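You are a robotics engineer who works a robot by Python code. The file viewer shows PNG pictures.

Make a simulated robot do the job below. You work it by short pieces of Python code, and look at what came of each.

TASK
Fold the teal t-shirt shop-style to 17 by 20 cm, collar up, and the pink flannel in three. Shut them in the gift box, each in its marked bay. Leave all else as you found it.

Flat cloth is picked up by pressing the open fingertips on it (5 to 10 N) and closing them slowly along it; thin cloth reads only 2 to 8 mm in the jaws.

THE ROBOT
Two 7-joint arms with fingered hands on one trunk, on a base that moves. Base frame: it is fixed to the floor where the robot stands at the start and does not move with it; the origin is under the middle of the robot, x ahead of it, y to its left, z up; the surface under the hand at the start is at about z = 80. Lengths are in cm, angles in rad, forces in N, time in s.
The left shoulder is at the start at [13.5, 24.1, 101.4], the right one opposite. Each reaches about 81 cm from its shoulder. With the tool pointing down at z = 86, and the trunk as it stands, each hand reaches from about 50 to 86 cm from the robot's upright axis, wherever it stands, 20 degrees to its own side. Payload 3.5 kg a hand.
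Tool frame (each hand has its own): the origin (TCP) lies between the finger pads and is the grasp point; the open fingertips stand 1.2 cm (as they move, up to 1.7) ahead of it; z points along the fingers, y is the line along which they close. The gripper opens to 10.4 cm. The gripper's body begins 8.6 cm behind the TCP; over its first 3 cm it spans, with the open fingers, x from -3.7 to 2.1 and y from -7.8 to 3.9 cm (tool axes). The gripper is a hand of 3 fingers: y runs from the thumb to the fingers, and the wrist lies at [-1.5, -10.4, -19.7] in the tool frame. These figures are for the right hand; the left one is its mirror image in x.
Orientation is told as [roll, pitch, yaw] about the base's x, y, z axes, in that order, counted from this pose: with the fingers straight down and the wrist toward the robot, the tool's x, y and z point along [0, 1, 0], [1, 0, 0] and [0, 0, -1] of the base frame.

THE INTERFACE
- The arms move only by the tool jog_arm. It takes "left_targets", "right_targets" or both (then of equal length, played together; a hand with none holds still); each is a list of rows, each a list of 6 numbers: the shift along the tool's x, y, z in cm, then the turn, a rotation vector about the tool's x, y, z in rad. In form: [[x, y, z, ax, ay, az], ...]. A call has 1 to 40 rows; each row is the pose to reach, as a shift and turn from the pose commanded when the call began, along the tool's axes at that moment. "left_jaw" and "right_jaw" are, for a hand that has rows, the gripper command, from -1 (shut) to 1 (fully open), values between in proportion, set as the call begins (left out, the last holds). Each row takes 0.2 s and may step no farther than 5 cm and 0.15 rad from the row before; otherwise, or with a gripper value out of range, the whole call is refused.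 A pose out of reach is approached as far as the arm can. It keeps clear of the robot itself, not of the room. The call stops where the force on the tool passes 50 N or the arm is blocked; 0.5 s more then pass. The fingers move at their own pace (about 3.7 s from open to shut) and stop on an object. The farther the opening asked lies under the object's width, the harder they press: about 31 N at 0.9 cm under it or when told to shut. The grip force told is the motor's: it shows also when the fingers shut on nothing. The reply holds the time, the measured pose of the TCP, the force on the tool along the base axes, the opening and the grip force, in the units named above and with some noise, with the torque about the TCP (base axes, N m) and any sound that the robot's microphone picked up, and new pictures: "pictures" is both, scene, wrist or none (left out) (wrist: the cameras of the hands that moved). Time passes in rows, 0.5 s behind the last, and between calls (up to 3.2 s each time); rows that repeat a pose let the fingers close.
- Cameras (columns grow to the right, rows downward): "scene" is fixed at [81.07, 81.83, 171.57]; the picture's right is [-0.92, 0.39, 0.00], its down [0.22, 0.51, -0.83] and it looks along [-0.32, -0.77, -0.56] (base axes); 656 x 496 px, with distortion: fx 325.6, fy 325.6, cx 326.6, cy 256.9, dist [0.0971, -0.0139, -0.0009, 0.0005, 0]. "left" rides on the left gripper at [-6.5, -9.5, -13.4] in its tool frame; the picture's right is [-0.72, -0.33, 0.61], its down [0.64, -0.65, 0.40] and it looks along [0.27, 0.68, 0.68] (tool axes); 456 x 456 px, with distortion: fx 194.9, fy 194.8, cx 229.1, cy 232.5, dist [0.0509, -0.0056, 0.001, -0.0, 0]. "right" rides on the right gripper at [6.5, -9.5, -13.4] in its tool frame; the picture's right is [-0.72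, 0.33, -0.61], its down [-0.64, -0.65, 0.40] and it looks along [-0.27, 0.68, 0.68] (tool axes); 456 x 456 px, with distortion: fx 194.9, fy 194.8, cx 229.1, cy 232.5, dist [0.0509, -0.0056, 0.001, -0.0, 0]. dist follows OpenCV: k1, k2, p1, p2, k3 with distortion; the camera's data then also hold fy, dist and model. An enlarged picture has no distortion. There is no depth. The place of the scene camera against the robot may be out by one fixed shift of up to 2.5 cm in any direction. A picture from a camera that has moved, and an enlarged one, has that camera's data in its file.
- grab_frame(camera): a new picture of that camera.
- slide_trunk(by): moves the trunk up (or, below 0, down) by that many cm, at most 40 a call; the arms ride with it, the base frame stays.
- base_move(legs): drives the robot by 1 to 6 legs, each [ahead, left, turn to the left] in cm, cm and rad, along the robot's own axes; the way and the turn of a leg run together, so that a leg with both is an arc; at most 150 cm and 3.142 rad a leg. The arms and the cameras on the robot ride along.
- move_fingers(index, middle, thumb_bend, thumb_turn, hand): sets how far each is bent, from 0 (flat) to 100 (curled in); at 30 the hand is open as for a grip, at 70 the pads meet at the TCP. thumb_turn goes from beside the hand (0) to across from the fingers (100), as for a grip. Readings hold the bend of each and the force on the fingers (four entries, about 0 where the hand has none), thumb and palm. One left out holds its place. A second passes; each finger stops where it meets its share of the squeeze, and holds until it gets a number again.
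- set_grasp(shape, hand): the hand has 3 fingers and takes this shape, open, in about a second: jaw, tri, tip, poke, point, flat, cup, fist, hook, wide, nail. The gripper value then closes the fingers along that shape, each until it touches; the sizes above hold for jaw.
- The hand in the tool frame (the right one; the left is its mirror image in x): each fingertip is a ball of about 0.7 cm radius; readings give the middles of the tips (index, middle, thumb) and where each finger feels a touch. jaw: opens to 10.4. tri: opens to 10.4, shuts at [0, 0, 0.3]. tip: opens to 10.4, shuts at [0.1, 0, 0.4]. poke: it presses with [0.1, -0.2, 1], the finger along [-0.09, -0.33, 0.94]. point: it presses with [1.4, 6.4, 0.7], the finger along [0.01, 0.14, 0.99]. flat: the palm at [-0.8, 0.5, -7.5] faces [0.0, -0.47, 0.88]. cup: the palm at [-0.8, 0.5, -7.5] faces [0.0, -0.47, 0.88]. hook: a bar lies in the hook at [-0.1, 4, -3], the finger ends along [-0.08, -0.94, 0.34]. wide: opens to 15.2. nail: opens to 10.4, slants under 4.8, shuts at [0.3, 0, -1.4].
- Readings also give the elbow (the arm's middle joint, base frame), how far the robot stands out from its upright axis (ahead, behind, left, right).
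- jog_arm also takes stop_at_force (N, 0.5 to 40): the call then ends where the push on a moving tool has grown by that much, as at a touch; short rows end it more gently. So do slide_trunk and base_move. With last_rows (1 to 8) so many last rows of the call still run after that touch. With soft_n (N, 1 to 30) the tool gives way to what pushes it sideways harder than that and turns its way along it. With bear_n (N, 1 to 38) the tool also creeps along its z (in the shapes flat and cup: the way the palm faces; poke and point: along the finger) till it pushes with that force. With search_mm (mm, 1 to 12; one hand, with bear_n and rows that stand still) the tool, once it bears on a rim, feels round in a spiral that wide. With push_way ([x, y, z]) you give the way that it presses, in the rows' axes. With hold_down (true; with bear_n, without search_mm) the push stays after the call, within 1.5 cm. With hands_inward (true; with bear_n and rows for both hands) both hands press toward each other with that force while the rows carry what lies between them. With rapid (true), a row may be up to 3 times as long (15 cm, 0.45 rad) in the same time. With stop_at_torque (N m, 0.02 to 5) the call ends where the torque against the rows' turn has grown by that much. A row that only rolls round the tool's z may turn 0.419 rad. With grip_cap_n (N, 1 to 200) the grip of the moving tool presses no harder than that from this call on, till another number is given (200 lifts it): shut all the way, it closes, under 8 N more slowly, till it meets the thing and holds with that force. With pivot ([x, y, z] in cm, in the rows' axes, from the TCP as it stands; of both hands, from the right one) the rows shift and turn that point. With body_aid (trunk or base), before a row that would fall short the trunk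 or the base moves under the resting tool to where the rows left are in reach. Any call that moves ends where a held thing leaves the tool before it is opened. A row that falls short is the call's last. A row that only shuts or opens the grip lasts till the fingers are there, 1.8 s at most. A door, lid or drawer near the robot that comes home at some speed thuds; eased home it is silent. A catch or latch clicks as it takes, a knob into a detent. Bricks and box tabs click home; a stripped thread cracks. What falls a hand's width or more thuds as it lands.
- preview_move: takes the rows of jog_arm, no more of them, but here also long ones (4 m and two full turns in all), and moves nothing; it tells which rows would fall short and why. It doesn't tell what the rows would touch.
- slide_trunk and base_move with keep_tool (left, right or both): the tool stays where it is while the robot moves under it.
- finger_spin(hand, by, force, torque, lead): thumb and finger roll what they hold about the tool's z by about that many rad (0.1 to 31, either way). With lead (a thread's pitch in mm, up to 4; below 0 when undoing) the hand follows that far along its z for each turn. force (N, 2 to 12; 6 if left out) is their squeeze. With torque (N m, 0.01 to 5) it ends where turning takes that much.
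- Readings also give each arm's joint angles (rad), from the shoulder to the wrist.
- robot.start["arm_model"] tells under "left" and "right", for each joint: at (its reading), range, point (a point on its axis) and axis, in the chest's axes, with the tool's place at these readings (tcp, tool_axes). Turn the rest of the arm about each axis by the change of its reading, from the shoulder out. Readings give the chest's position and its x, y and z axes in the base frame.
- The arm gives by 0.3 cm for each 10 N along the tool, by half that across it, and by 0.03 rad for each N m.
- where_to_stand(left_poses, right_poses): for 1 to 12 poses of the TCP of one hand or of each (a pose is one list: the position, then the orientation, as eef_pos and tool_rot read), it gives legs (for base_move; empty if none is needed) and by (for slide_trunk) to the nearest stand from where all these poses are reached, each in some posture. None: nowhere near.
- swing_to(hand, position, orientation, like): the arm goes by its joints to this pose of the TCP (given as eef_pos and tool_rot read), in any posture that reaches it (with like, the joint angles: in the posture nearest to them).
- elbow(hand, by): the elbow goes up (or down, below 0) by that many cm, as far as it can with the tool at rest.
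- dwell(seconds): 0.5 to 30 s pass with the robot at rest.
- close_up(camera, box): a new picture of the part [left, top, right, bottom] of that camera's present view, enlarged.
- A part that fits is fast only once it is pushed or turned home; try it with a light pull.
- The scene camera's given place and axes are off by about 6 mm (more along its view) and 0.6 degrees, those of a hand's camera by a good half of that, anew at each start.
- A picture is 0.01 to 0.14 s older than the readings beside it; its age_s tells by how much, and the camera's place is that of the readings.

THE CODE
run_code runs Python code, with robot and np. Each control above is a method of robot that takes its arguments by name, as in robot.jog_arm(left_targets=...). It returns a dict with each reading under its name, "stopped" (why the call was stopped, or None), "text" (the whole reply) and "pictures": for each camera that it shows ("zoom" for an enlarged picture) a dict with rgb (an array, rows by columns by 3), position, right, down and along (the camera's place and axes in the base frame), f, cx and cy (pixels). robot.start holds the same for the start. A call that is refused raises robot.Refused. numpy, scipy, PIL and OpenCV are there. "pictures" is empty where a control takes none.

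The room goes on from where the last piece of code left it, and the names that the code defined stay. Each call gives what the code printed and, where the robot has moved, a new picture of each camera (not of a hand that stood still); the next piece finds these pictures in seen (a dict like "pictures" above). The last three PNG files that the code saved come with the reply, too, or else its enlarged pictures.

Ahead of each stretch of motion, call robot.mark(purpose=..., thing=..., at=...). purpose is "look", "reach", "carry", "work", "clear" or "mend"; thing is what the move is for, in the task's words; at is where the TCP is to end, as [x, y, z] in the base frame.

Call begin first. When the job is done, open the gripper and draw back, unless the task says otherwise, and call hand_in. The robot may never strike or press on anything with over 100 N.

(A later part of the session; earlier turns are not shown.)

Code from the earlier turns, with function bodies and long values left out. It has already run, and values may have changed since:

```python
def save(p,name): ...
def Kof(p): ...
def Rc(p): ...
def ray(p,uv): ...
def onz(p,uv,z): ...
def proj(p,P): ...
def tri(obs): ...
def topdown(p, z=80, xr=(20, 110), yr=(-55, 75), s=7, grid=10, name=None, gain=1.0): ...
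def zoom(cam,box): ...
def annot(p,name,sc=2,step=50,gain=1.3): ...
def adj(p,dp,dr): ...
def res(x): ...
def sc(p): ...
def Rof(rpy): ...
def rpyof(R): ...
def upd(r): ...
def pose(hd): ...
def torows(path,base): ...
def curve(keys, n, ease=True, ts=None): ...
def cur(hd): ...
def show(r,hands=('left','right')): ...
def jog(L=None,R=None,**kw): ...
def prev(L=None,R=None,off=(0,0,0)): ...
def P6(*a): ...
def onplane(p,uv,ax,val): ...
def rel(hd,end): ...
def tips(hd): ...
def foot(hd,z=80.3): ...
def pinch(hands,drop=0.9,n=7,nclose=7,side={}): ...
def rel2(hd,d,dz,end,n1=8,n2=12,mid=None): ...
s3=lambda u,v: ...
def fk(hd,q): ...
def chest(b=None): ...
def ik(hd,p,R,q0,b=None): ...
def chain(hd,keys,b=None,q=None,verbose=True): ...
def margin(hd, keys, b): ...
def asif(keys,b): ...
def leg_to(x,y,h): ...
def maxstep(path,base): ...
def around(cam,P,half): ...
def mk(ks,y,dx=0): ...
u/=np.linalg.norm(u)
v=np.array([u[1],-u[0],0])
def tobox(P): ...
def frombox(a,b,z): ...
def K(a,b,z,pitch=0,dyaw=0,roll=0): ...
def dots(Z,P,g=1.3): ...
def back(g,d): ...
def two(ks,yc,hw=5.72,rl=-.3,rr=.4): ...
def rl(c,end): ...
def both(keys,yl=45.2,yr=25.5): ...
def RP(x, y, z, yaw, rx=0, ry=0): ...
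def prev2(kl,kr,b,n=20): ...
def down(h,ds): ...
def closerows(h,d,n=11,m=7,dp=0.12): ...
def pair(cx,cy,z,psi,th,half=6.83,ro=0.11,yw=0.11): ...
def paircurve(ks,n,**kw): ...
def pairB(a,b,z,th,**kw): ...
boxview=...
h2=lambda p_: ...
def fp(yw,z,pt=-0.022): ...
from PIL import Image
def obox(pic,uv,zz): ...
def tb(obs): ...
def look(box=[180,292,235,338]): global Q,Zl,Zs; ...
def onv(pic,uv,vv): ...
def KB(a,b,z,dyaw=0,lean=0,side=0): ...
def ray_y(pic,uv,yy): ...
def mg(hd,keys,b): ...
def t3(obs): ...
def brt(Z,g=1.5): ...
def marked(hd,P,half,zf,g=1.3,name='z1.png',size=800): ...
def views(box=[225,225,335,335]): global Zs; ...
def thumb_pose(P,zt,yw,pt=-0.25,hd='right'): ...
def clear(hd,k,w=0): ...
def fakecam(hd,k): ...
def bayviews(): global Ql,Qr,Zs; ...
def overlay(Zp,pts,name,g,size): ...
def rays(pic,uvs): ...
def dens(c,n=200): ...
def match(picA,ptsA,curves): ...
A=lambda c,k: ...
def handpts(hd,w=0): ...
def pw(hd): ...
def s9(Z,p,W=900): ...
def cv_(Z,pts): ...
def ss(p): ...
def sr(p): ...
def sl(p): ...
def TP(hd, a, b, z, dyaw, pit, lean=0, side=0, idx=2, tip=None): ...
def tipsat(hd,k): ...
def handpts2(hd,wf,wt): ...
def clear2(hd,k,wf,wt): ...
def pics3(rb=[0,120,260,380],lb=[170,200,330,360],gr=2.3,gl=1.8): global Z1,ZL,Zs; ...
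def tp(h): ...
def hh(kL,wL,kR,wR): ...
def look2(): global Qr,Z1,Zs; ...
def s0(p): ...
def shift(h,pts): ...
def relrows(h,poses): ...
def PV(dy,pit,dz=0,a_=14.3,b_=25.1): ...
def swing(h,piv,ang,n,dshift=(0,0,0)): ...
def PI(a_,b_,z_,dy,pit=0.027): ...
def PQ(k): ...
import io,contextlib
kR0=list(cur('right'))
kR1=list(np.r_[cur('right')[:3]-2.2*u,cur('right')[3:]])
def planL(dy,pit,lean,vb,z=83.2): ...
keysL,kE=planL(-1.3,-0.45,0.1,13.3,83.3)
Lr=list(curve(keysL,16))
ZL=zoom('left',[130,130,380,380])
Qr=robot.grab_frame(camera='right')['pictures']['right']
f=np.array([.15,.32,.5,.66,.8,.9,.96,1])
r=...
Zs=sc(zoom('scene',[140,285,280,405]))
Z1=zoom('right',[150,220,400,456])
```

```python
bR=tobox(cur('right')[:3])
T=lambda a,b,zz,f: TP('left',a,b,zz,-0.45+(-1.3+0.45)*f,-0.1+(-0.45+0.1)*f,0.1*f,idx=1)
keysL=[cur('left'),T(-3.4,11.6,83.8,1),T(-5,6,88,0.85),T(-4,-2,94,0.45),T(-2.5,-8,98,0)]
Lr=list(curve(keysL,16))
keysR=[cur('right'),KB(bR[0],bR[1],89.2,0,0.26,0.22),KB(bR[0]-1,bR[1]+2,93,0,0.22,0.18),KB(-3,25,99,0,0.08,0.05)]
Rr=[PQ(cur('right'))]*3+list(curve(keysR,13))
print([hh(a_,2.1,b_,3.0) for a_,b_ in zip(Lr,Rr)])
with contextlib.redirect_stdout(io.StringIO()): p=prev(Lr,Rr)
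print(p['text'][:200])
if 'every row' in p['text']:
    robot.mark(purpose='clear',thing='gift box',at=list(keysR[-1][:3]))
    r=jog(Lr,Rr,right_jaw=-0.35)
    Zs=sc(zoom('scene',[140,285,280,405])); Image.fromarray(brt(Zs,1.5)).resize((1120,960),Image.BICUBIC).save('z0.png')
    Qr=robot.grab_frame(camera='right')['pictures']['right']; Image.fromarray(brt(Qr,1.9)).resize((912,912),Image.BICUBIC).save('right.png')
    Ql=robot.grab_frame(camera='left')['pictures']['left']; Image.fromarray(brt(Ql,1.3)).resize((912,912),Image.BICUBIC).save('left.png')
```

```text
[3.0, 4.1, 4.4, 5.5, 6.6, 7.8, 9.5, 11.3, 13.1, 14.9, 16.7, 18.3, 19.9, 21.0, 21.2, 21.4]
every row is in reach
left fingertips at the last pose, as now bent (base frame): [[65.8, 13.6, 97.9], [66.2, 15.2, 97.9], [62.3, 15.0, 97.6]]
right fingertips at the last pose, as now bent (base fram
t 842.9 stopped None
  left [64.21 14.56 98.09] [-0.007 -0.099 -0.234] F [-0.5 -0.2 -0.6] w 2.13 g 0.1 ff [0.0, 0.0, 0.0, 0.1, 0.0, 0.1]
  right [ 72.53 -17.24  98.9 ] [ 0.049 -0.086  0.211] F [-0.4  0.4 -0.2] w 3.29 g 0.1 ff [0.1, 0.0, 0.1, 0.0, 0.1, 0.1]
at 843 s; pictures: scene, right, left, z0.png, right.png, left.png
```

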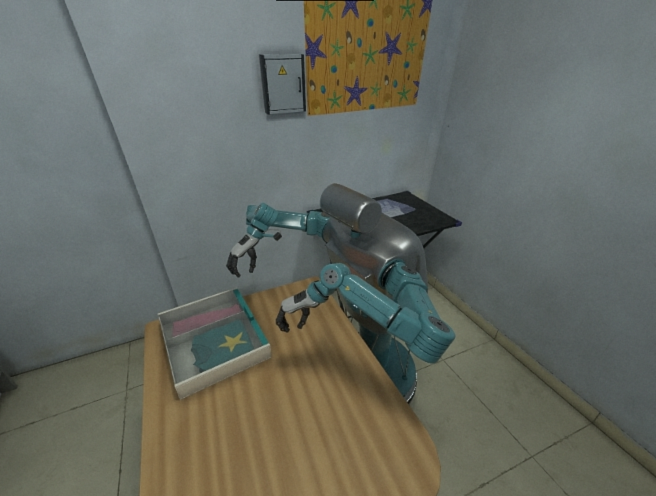

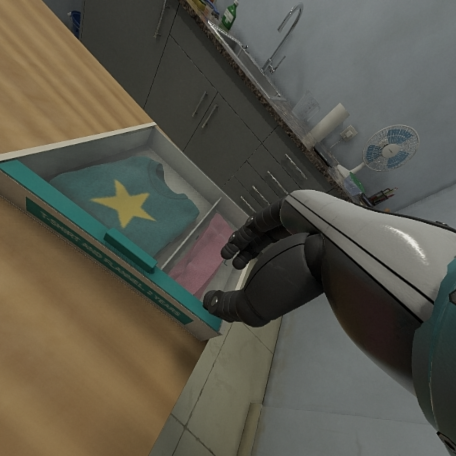

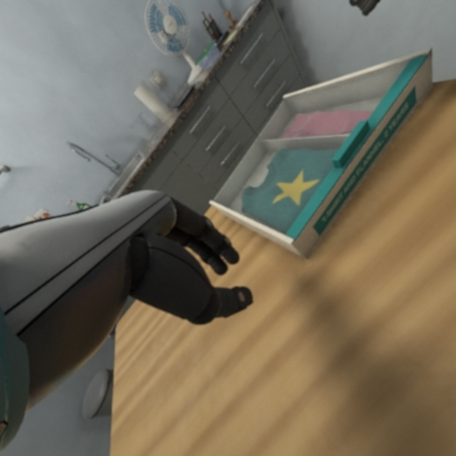

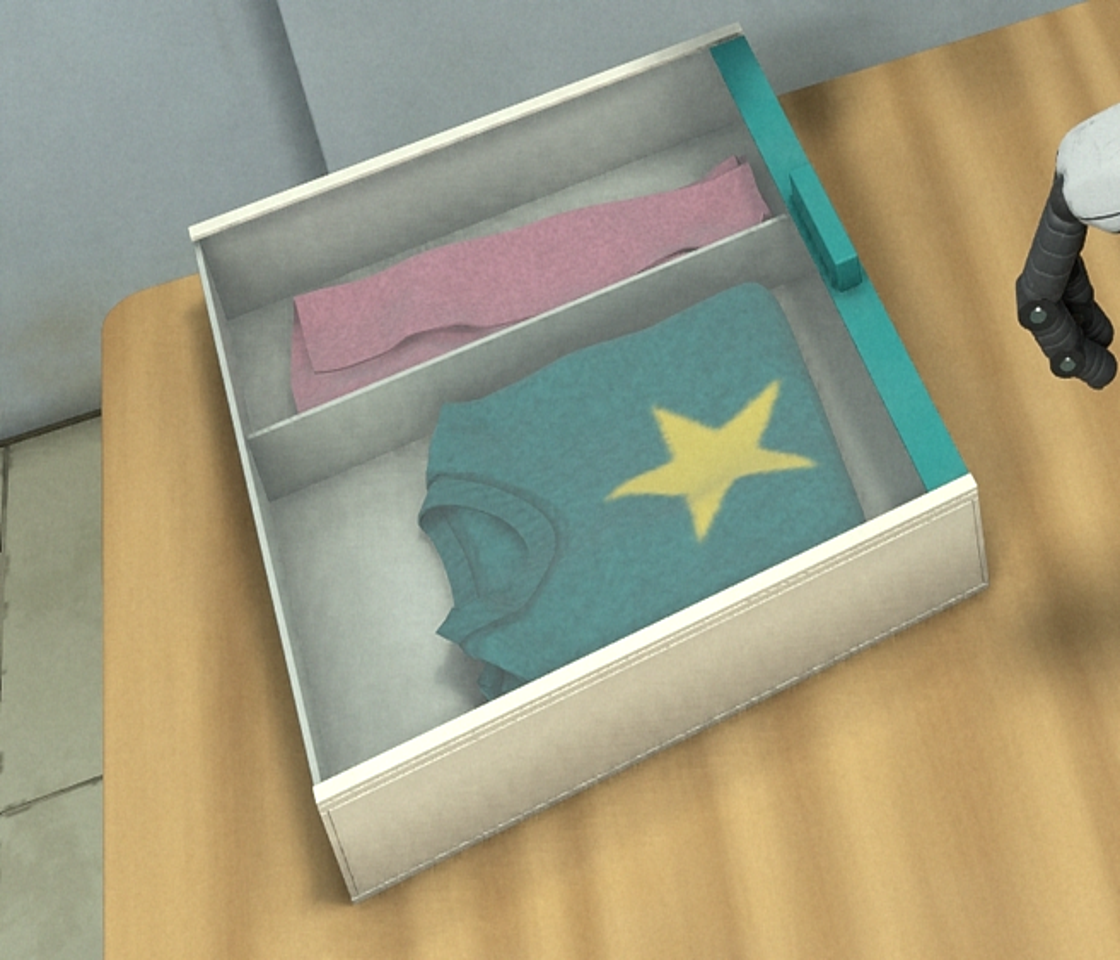

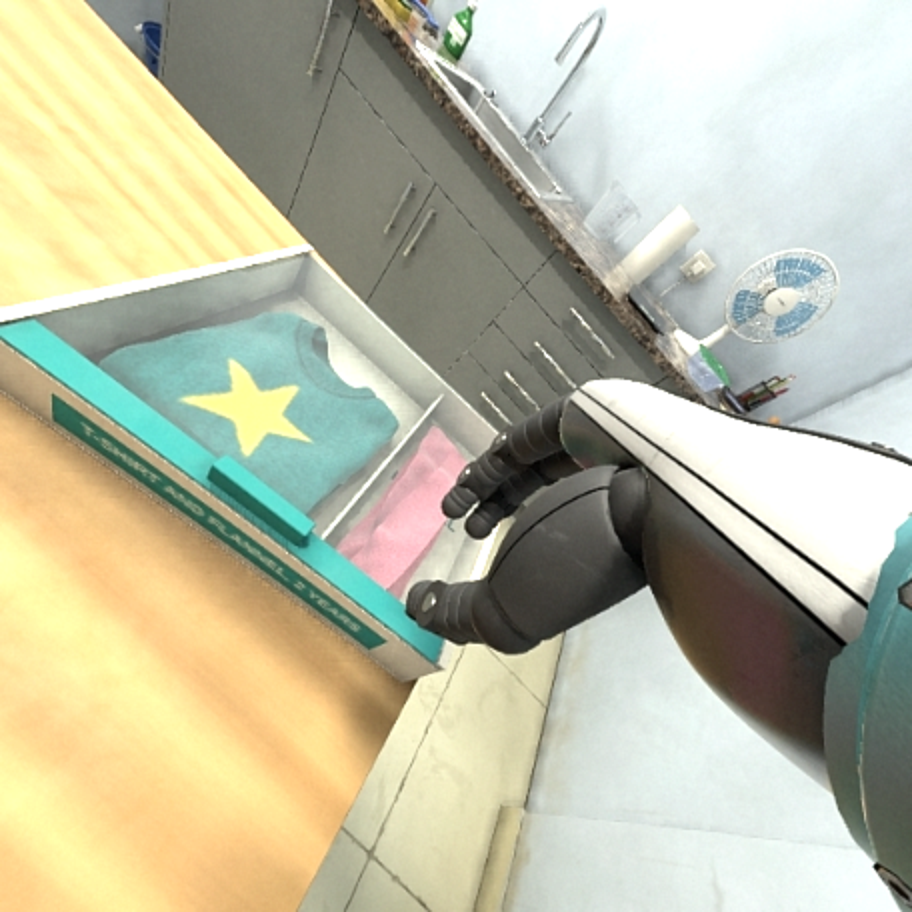

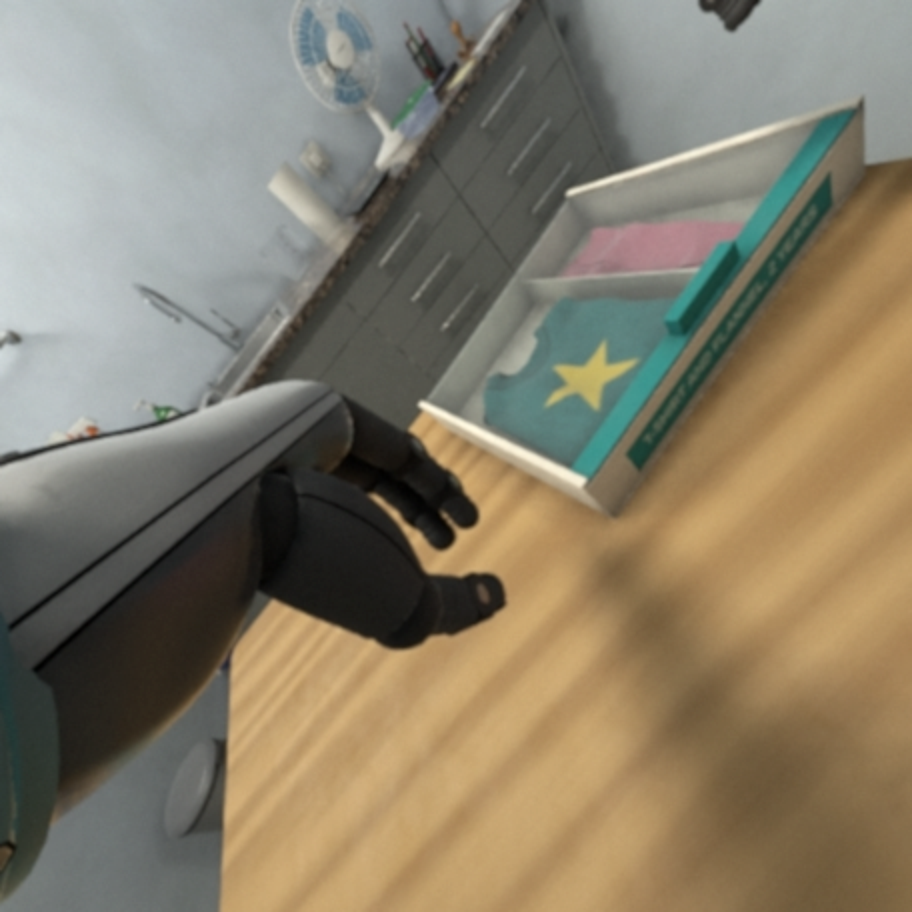

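```python
S0=sc(robot.start['pictures']['scene']); S1=sc(robot.grab_frame(camera='scene')['pictures']['scene'])
boxview(S0,86.25,'a.png',1.5,ar=(-6,34),br=(-6,40),s=14); boxview(S1,86.25,'b.png',1.5,ar=(-6,34),br=(-6,40),s=14)
Image.fromarray(np.hstack([np.array(Image.open('a.png')),np.array(Image.open('b.png'))])).save('z2.png')
Image.fromarray(np.hstack([brt(S0,1.3),brt(S1,1.3)])).save('z1.png')
boxview(Zs,80,'z0.png',1.5,ar=(-8,36),br=(10,44),s=20)
```

```text
at 843 s; pictures: z2.png, z1.png, z0.png
```

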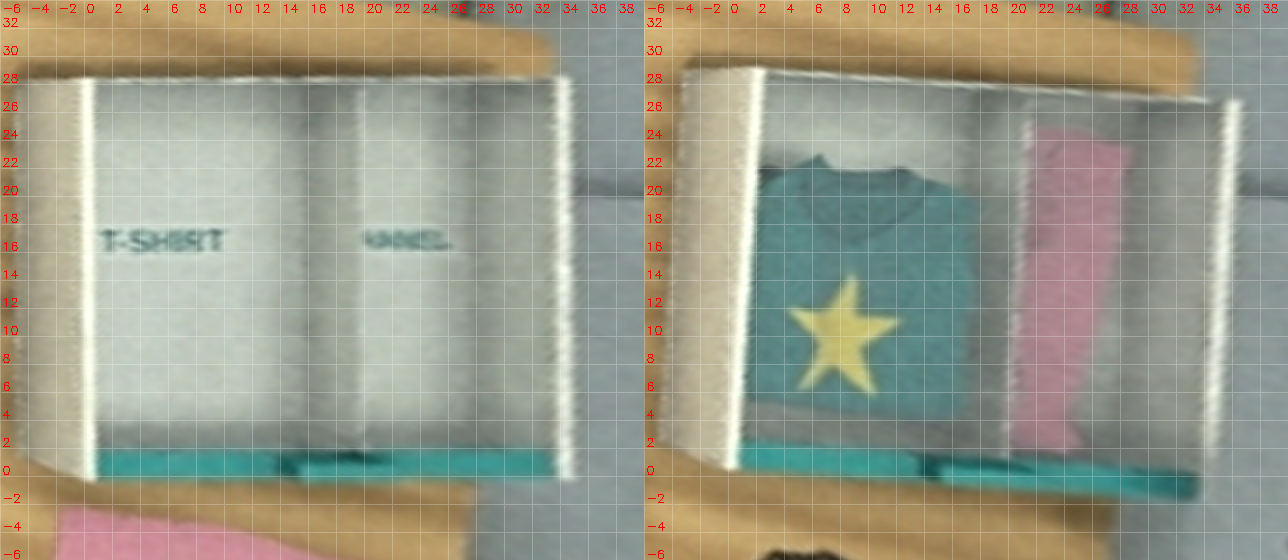

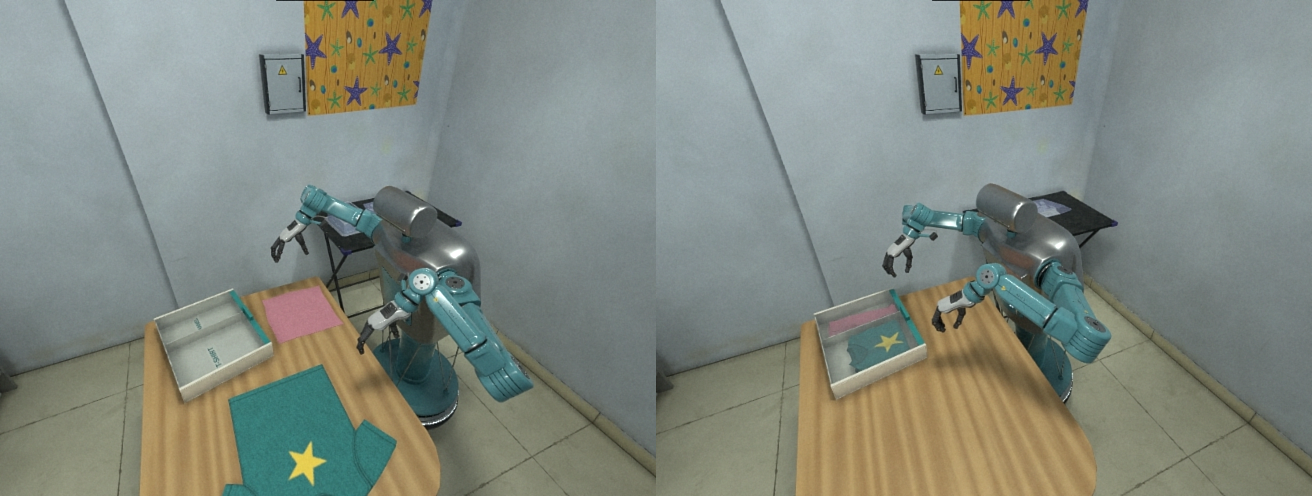

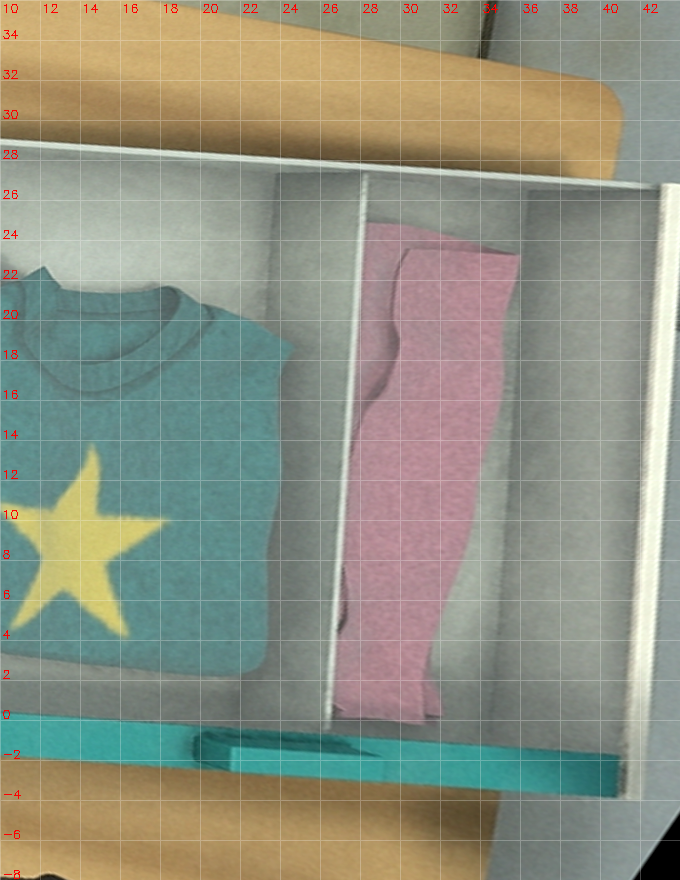

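```python
f=[(1-np.cos(np.pi*i/10))/2 for i in range(1,11)]
Lrows=shift('left',[(0,-2*x,5*x) for x in f]); Rrows=shift('right',[(-2*x,1.5*x,5*x) for x in f])
p=robot.preview_move(left_targets=Lrows,right_targets=Rrows); print(p['text'][:80])
if 'every row' in p['text']:
    robot.mark(purpose='clear',thing='gift box',at=list(cur('right')[:3]-2*u+1.5*v+np.array([0,0,5])))
    r=upd(robot.jog_arm(left_targets=Lrows,right_targets=Rrows,left_jaw=1,right_jaw=1)); show(r,['left','right'])
Zs=sc(zoom('scene',[140,270,290,405])); Image.fromarray(brt(Zs,1.5)).resize((1100,990),Image.BICUBIC).save('z0.png')
```

```text
every row is in reach
left fingertips at the last pose, as now bent (base frame)
t 845.2 stopped None
  left [ 63.82  16.47 103.15] [-0.005 -0.101 -0.234] F [-0.4  0.3 -0.3] w 9.76 g 0.2 ff [0.0, 0.1, 0.0, 0.0, 0.1, 0.0]
  right [ 70.89 -19.17 103.91] [ 0.049 -0.086  0.211] F [-0.2  0.  -0.4] w 9.73 g 0.0 ff [0.0, 0.1, 0.0, 0.0, 0.0, 0.1]
at 845 s; pictures: scene, right, left, z0.png
```

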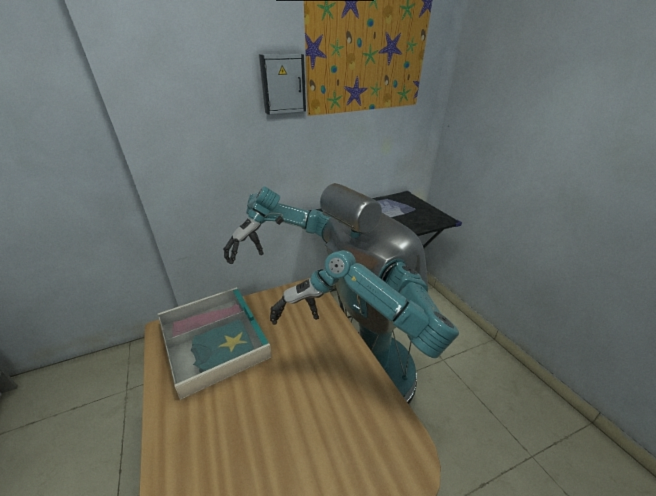

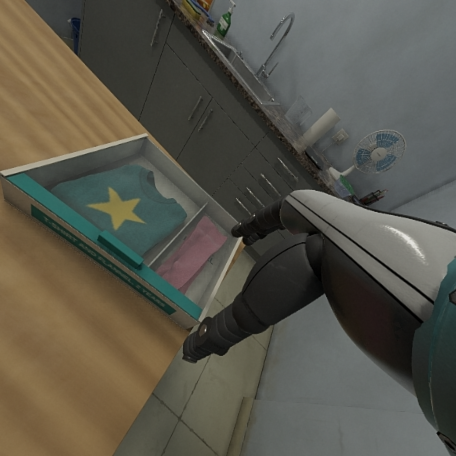

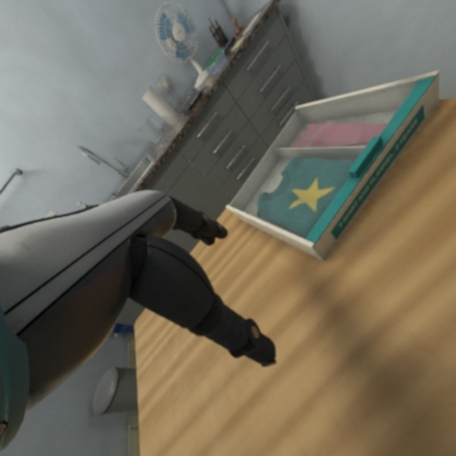

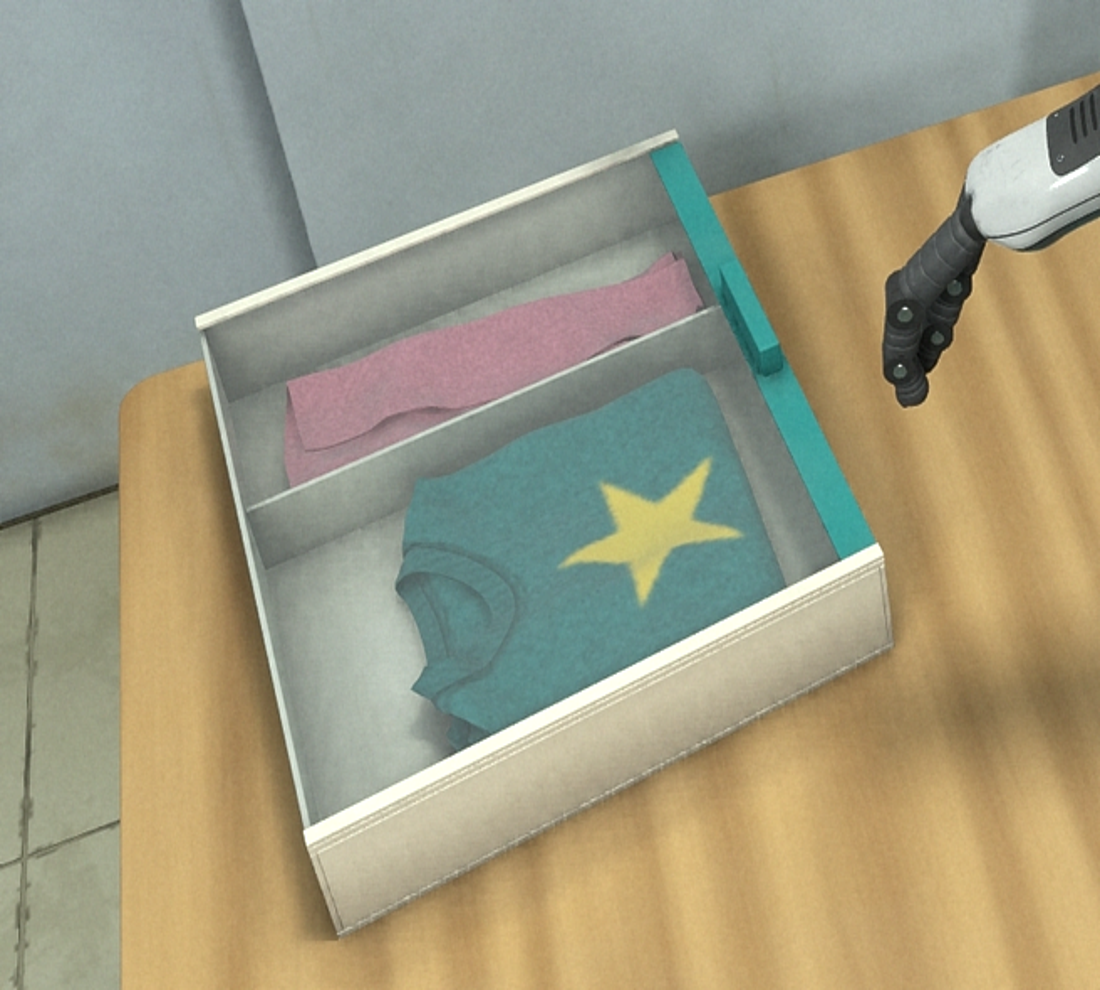

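Request:
hand_in()

```text
Handed in.
```

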